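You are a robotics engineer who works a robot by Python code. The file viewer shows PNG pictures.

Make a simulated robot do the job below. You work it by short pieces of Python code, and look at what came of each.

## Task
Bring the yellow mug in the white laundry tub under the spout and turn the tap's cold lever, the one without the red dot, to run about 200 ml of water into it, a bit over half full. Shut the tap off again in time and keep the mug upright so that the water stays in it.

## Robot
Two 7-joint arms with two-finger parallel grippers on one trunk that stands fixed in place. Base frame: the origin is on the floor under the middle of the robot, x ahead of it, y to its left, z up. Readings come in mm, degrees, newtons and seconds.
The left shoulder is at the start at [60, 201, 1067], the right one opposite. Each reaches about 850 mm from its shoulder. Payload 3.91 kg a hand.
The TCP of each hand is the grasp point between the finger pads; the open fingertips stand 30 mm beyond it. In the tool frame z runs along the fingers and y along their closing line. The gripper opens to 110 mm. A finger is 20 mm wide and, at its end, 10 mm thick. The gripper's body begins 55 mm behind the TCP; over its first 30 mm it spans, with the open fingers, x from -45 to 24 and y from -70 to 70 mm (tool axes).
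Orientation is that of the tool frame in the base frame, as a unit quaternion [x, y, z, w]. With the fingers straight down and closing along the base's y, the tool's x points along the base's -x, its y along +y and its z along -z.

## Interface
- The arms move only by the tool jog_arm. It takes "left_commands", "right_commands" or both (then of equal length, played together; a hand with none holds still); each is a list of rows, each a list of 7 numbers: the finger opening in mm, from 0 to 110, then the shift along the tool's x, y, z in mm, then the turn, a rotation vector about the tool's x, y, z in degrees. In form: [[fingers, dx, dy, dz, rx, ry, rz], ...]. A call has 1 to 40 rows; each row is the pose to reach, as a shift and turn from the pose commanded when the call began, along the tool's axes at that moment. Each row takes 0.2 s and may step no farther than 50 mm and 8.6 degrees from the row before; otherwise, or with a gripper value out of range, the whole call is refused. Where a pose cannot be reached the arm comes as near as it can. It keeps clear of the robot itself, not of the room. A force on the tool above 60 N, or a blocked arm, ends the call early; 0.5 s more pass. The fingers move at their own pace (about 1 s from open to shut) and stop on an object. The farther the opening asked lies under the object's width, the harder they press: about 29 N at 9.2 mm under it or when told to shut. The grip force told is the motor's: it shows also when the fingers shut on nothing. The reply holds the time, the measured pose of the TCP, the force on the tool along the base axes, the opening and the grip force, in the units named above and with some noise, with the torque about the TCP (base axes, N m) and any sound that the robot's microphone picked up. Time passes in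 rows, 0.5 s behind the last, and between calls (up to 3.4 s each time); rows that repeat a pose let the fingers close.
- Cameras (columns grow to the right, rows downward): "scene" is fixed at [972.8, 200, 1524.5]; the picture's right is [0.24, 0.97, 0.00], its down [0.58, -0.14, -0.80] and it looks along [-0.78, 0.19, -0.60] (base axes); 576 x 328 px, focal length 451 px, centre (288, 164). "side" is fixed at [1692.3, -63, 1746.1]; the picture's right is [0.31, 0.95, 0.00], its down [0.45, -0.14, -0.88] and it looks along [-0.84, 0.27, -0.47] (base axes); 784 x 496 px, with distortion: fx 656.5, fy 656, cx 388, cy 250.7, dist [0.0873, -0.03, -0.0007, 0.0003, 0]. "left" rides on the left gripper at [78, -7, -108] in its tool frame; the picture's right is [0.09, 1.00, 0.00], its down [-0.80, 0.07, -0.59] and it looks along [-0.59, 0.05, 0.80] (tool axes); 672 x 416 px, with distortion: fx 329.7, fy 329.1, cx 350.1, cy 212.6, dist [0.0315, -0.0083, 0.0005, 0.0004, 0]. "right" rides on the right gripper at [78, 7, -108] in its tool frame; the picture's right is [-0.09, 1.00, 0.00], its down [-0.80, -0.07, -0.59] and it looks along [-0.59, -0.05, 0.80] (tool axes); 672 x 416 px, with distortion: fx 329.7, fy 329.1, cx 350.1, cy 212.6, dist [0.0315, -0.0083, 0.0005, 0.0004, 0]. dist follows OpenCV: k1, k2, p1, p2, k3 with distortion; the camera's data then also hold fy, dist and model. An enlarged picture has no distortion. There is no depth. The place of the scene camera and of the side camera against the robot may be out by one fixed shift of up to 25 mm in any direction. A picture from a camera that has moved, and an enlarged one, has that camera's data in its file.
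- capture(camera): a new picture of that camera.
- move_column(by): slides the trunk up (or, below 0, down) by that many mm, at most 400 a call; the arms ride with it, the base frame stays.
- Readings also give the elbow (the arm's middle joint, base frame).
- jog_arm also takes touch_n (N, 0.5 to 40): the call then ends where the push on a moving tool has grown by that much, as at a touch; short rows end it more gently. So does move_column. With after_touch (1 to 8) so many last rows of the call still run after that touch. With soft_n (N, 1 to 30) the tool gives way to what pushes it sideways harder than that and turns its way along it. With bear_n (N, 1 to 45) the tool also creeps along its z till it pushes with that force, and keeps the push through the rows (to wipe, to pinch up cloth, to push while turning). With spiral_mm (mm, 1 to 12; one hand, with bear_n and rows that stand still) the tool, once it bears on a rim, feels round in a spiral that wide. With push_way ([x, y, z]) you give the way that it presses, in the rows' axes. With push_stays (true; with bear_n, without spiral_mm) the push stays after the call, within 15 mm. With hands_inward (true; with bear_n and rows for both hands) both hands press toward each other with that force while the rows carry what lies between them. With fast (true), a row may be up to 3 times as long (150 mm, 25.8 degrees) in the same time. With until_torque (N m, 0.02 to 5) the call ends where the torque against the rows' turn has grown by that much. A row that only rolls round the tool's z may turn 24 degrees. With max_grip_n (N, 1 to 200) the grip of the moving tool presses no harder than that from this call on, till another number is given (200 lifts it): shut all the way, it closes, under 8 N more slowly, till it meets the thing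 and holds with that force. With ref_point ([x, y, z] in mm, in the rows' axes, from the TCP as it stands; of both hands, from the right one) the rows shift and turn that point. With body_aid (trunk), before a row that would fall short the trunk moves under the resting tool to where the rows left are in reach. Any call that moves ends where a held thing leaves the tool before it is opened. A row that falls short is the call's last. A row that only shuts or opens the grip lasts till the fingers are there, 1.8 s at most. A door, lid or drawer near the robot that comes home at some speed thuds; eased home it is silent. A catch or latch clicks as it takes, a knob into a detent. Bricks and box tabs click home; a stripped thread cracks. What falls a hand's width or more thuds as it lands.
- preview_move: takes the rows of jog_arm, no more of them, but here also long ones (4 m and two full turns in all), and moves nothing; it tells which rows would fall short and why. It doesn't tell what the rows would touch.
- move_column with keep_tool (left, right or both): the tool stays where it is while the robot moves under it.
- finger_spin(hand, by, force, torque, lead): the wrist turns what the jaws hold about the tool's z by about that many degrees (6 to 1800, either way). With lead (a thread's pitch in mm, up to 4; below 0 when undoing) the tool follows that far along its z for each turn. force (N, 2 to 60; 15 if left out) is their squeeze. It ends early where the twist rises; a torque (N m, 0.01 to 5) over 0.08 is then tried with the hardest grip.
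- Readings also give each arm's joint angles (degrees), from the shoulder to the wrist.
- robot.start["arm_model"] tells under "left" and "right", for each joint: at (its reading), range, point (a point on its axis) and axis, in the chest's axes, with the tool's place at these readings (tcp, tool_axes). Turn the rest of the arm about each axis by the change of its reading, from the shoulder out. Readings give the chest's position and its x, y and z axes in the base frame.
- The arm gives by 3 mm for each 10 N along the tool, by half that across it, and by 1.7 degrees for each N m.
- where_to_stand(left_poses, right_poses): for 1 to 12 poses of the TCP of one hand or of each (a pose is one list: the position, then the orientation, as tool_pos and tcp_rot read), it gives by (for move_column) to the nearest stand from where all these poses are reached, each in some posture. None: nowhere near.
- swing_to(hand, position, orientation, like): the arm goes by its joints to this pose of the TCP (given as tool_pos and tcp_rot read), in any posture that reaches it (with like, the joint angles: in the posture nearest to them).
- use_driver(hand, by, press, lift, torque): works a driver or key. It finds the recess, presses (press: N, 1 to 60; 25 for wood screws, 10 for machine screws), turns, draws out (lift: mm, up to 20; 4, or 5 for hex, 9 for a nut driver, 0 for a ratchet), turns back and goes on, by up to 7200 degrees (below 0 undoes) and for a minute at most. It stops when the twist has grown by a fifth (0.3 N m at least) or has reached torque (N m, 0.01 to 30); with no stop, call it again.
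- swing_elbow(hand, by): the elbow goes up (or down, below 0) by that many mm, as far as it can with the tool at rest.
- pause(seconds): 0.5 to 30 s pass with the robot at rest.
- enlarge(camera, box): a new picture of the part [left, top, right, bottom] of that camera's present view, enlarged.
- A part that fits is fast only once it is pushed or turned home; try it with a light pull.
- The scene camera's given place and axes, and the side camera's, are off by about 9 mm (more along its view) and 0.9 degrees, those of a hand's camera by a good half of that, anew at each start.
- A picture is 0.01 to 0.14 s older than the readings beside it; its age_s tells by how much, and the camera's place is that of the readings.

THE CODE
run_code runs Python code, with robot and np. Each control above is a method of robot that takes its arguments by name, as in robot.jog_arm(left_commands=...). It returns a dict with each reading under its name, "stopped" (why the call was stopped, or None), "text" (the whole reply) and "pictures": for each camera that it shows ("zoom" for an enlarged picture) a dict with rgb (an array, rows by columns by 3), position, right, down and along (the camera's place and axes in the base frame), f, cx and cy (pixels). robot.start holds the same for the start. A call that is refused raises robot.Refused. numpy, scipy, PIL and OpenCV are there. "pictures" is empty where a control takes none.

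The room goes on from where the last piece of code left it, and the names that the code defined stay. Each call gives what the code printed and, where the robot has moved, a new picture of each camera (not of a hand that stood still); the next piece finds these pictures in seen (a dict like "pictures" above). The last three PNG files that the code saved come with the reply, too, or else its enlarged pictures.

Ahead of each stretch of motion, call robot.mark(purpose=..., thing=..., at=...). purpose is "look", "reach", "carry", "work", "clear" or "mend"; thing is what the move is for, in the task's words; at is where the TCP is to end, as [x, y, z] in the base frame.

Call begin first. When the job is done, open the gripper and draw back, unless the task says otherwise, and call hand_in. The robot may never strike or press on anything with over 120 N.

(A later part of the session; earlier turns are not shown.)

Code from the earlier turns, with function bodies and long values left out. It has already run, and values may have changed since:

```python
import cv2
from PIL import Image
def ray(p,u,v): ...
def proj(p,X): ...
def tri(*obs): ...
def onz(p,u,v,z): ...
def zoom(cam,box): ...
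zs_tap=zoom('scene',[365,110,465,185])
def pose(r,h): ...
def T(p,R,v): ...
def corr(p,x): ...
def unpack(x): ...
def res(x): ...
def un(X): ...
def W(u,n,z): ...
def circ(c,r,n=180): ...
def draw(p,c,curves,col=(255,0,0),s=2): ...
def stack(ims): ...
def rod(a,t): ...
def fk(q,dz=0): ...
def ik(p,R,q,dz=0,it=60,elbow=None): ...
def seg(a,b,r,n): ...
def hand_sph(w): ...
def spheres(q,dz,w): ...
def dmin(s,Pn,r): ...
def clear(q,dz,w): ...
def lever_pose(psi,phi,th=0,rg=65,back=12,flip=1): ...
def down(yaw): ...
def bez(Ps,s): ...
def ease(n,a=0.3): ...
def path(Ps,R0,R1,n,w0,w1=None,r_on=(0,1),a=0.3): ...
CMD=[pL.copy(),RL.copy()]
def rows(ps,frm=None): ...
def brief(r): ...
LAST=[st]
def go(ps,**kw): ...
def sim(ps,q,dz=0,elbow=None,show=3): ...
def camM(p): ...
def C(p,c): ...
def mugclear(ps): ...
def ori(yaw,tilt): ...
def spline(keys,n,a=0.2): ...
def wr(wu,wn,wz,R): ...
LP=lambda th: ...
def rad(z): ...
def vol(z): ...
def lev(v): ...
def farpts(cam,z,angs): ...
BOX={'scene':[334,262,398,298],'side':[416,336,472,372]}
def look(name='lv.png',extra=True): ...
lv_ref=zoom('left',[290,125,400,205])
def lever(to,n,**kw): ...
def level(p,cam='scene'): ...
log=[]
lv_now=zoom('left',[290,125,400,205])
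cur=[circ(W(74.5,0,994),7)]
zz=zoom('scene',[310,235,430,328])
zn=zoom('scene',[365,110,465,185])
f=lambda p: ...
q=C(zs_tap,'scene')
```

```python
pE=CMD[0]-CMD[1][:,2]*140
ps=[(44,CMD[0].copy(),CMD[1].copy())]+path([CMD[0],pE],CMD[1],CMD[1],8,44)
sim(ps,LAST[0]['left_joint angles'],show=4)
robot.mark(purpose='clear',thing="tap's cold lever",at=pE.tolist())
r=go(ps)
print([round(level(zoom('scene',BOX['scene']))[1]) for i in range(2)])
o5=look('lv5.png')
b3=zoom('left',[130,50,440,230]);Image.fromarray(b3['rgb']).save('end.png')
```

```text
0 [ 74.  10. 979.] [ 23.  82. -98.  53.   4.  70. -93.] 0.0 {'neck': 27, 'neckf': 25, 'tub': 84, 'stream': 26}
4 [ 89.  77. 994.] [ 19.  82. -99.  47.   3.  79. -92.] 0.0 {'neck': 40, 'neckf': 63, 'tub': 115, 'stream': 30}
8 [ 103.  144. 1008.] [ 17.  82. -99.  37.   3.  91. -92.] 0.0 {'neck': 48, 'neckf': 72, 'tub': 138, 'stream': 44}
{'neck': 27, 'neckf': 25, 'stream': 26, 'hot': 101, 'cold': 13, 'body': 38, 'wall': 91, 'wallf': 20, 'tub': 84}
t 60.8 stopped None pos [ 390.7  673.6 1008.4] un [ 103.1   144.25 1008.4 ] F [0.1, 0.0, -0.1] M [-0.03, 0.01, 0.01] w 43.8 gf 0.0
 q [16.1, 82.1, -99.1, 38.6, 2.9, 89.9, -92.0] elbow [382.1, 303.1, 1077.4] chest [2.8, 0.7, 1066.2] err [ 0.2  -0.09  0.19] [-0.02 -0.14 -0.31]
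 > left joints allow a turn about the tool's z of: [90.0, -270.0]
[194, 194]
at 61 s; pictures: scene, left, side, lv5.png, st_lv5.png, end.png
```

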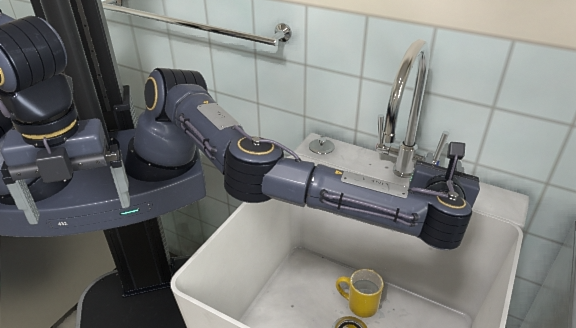

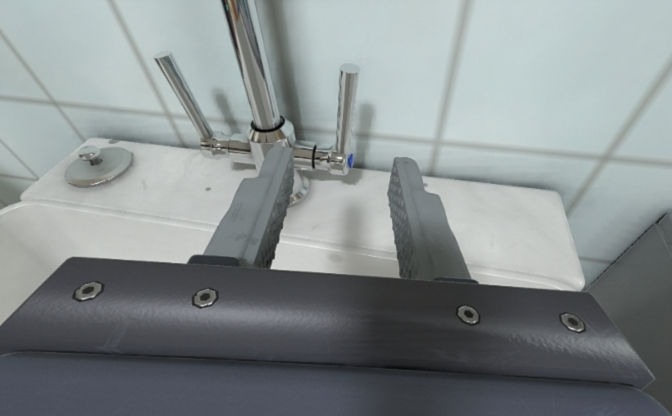

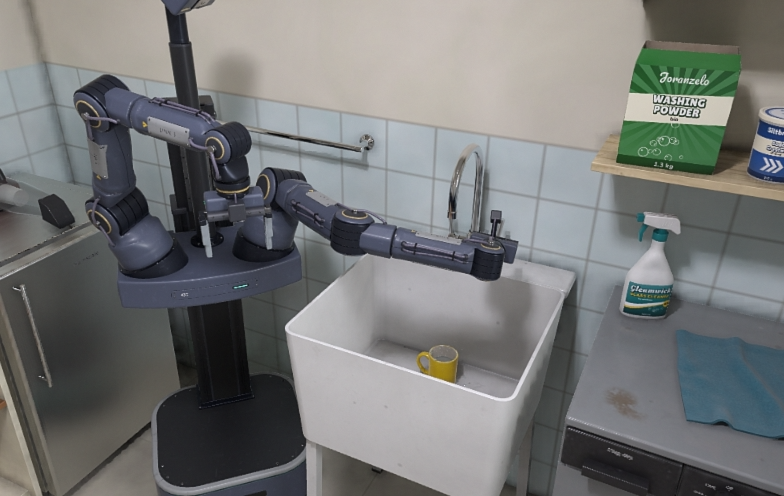

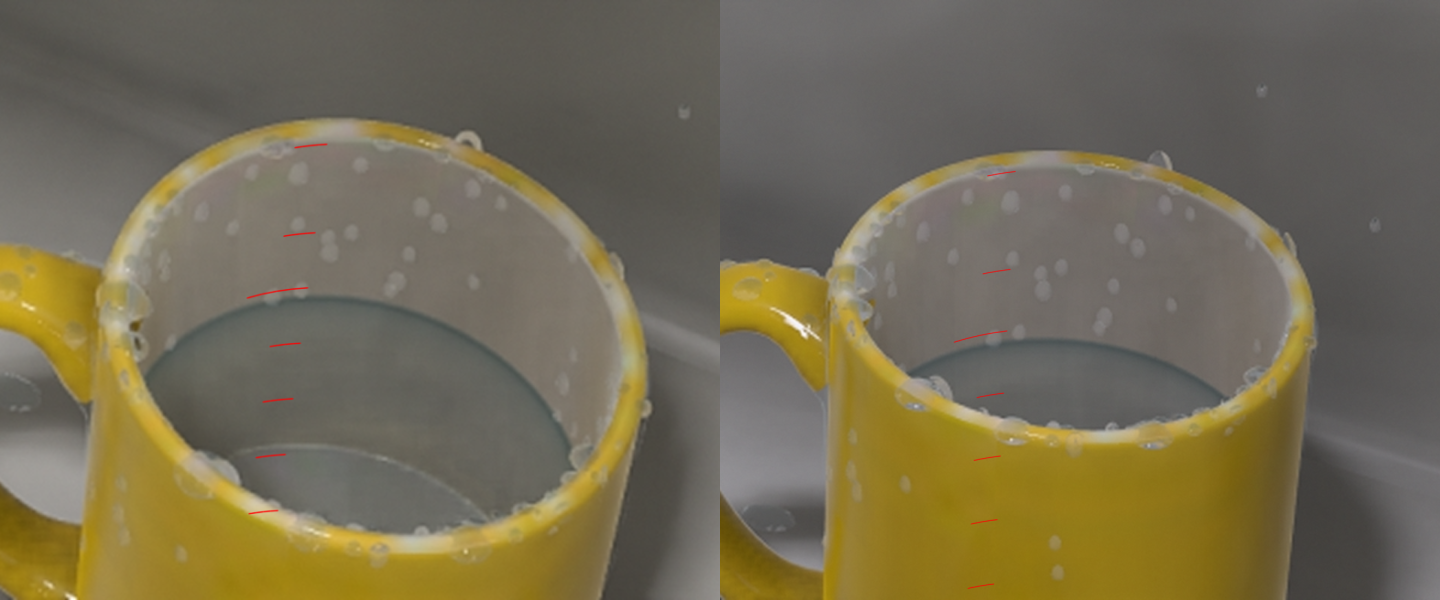

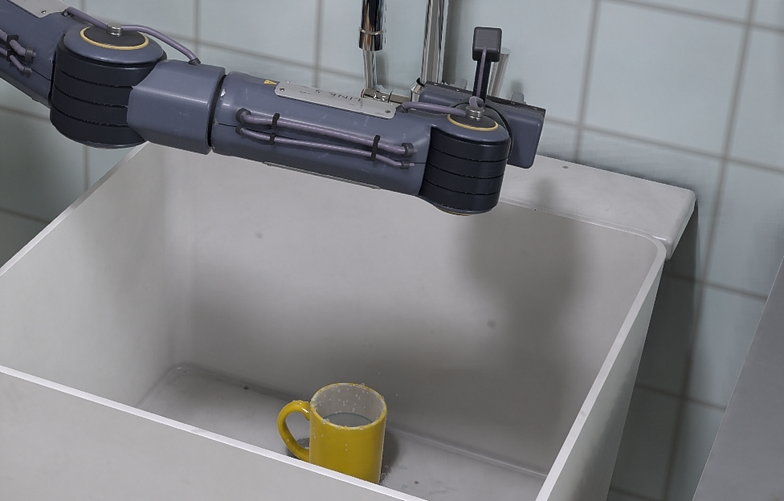

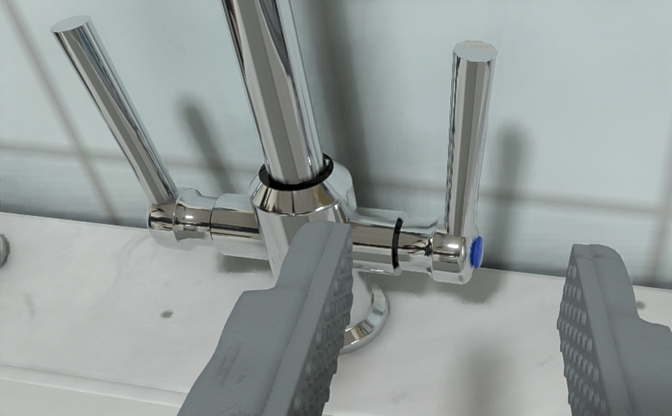

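Request:
hand_in()

```text
Handed in.
```

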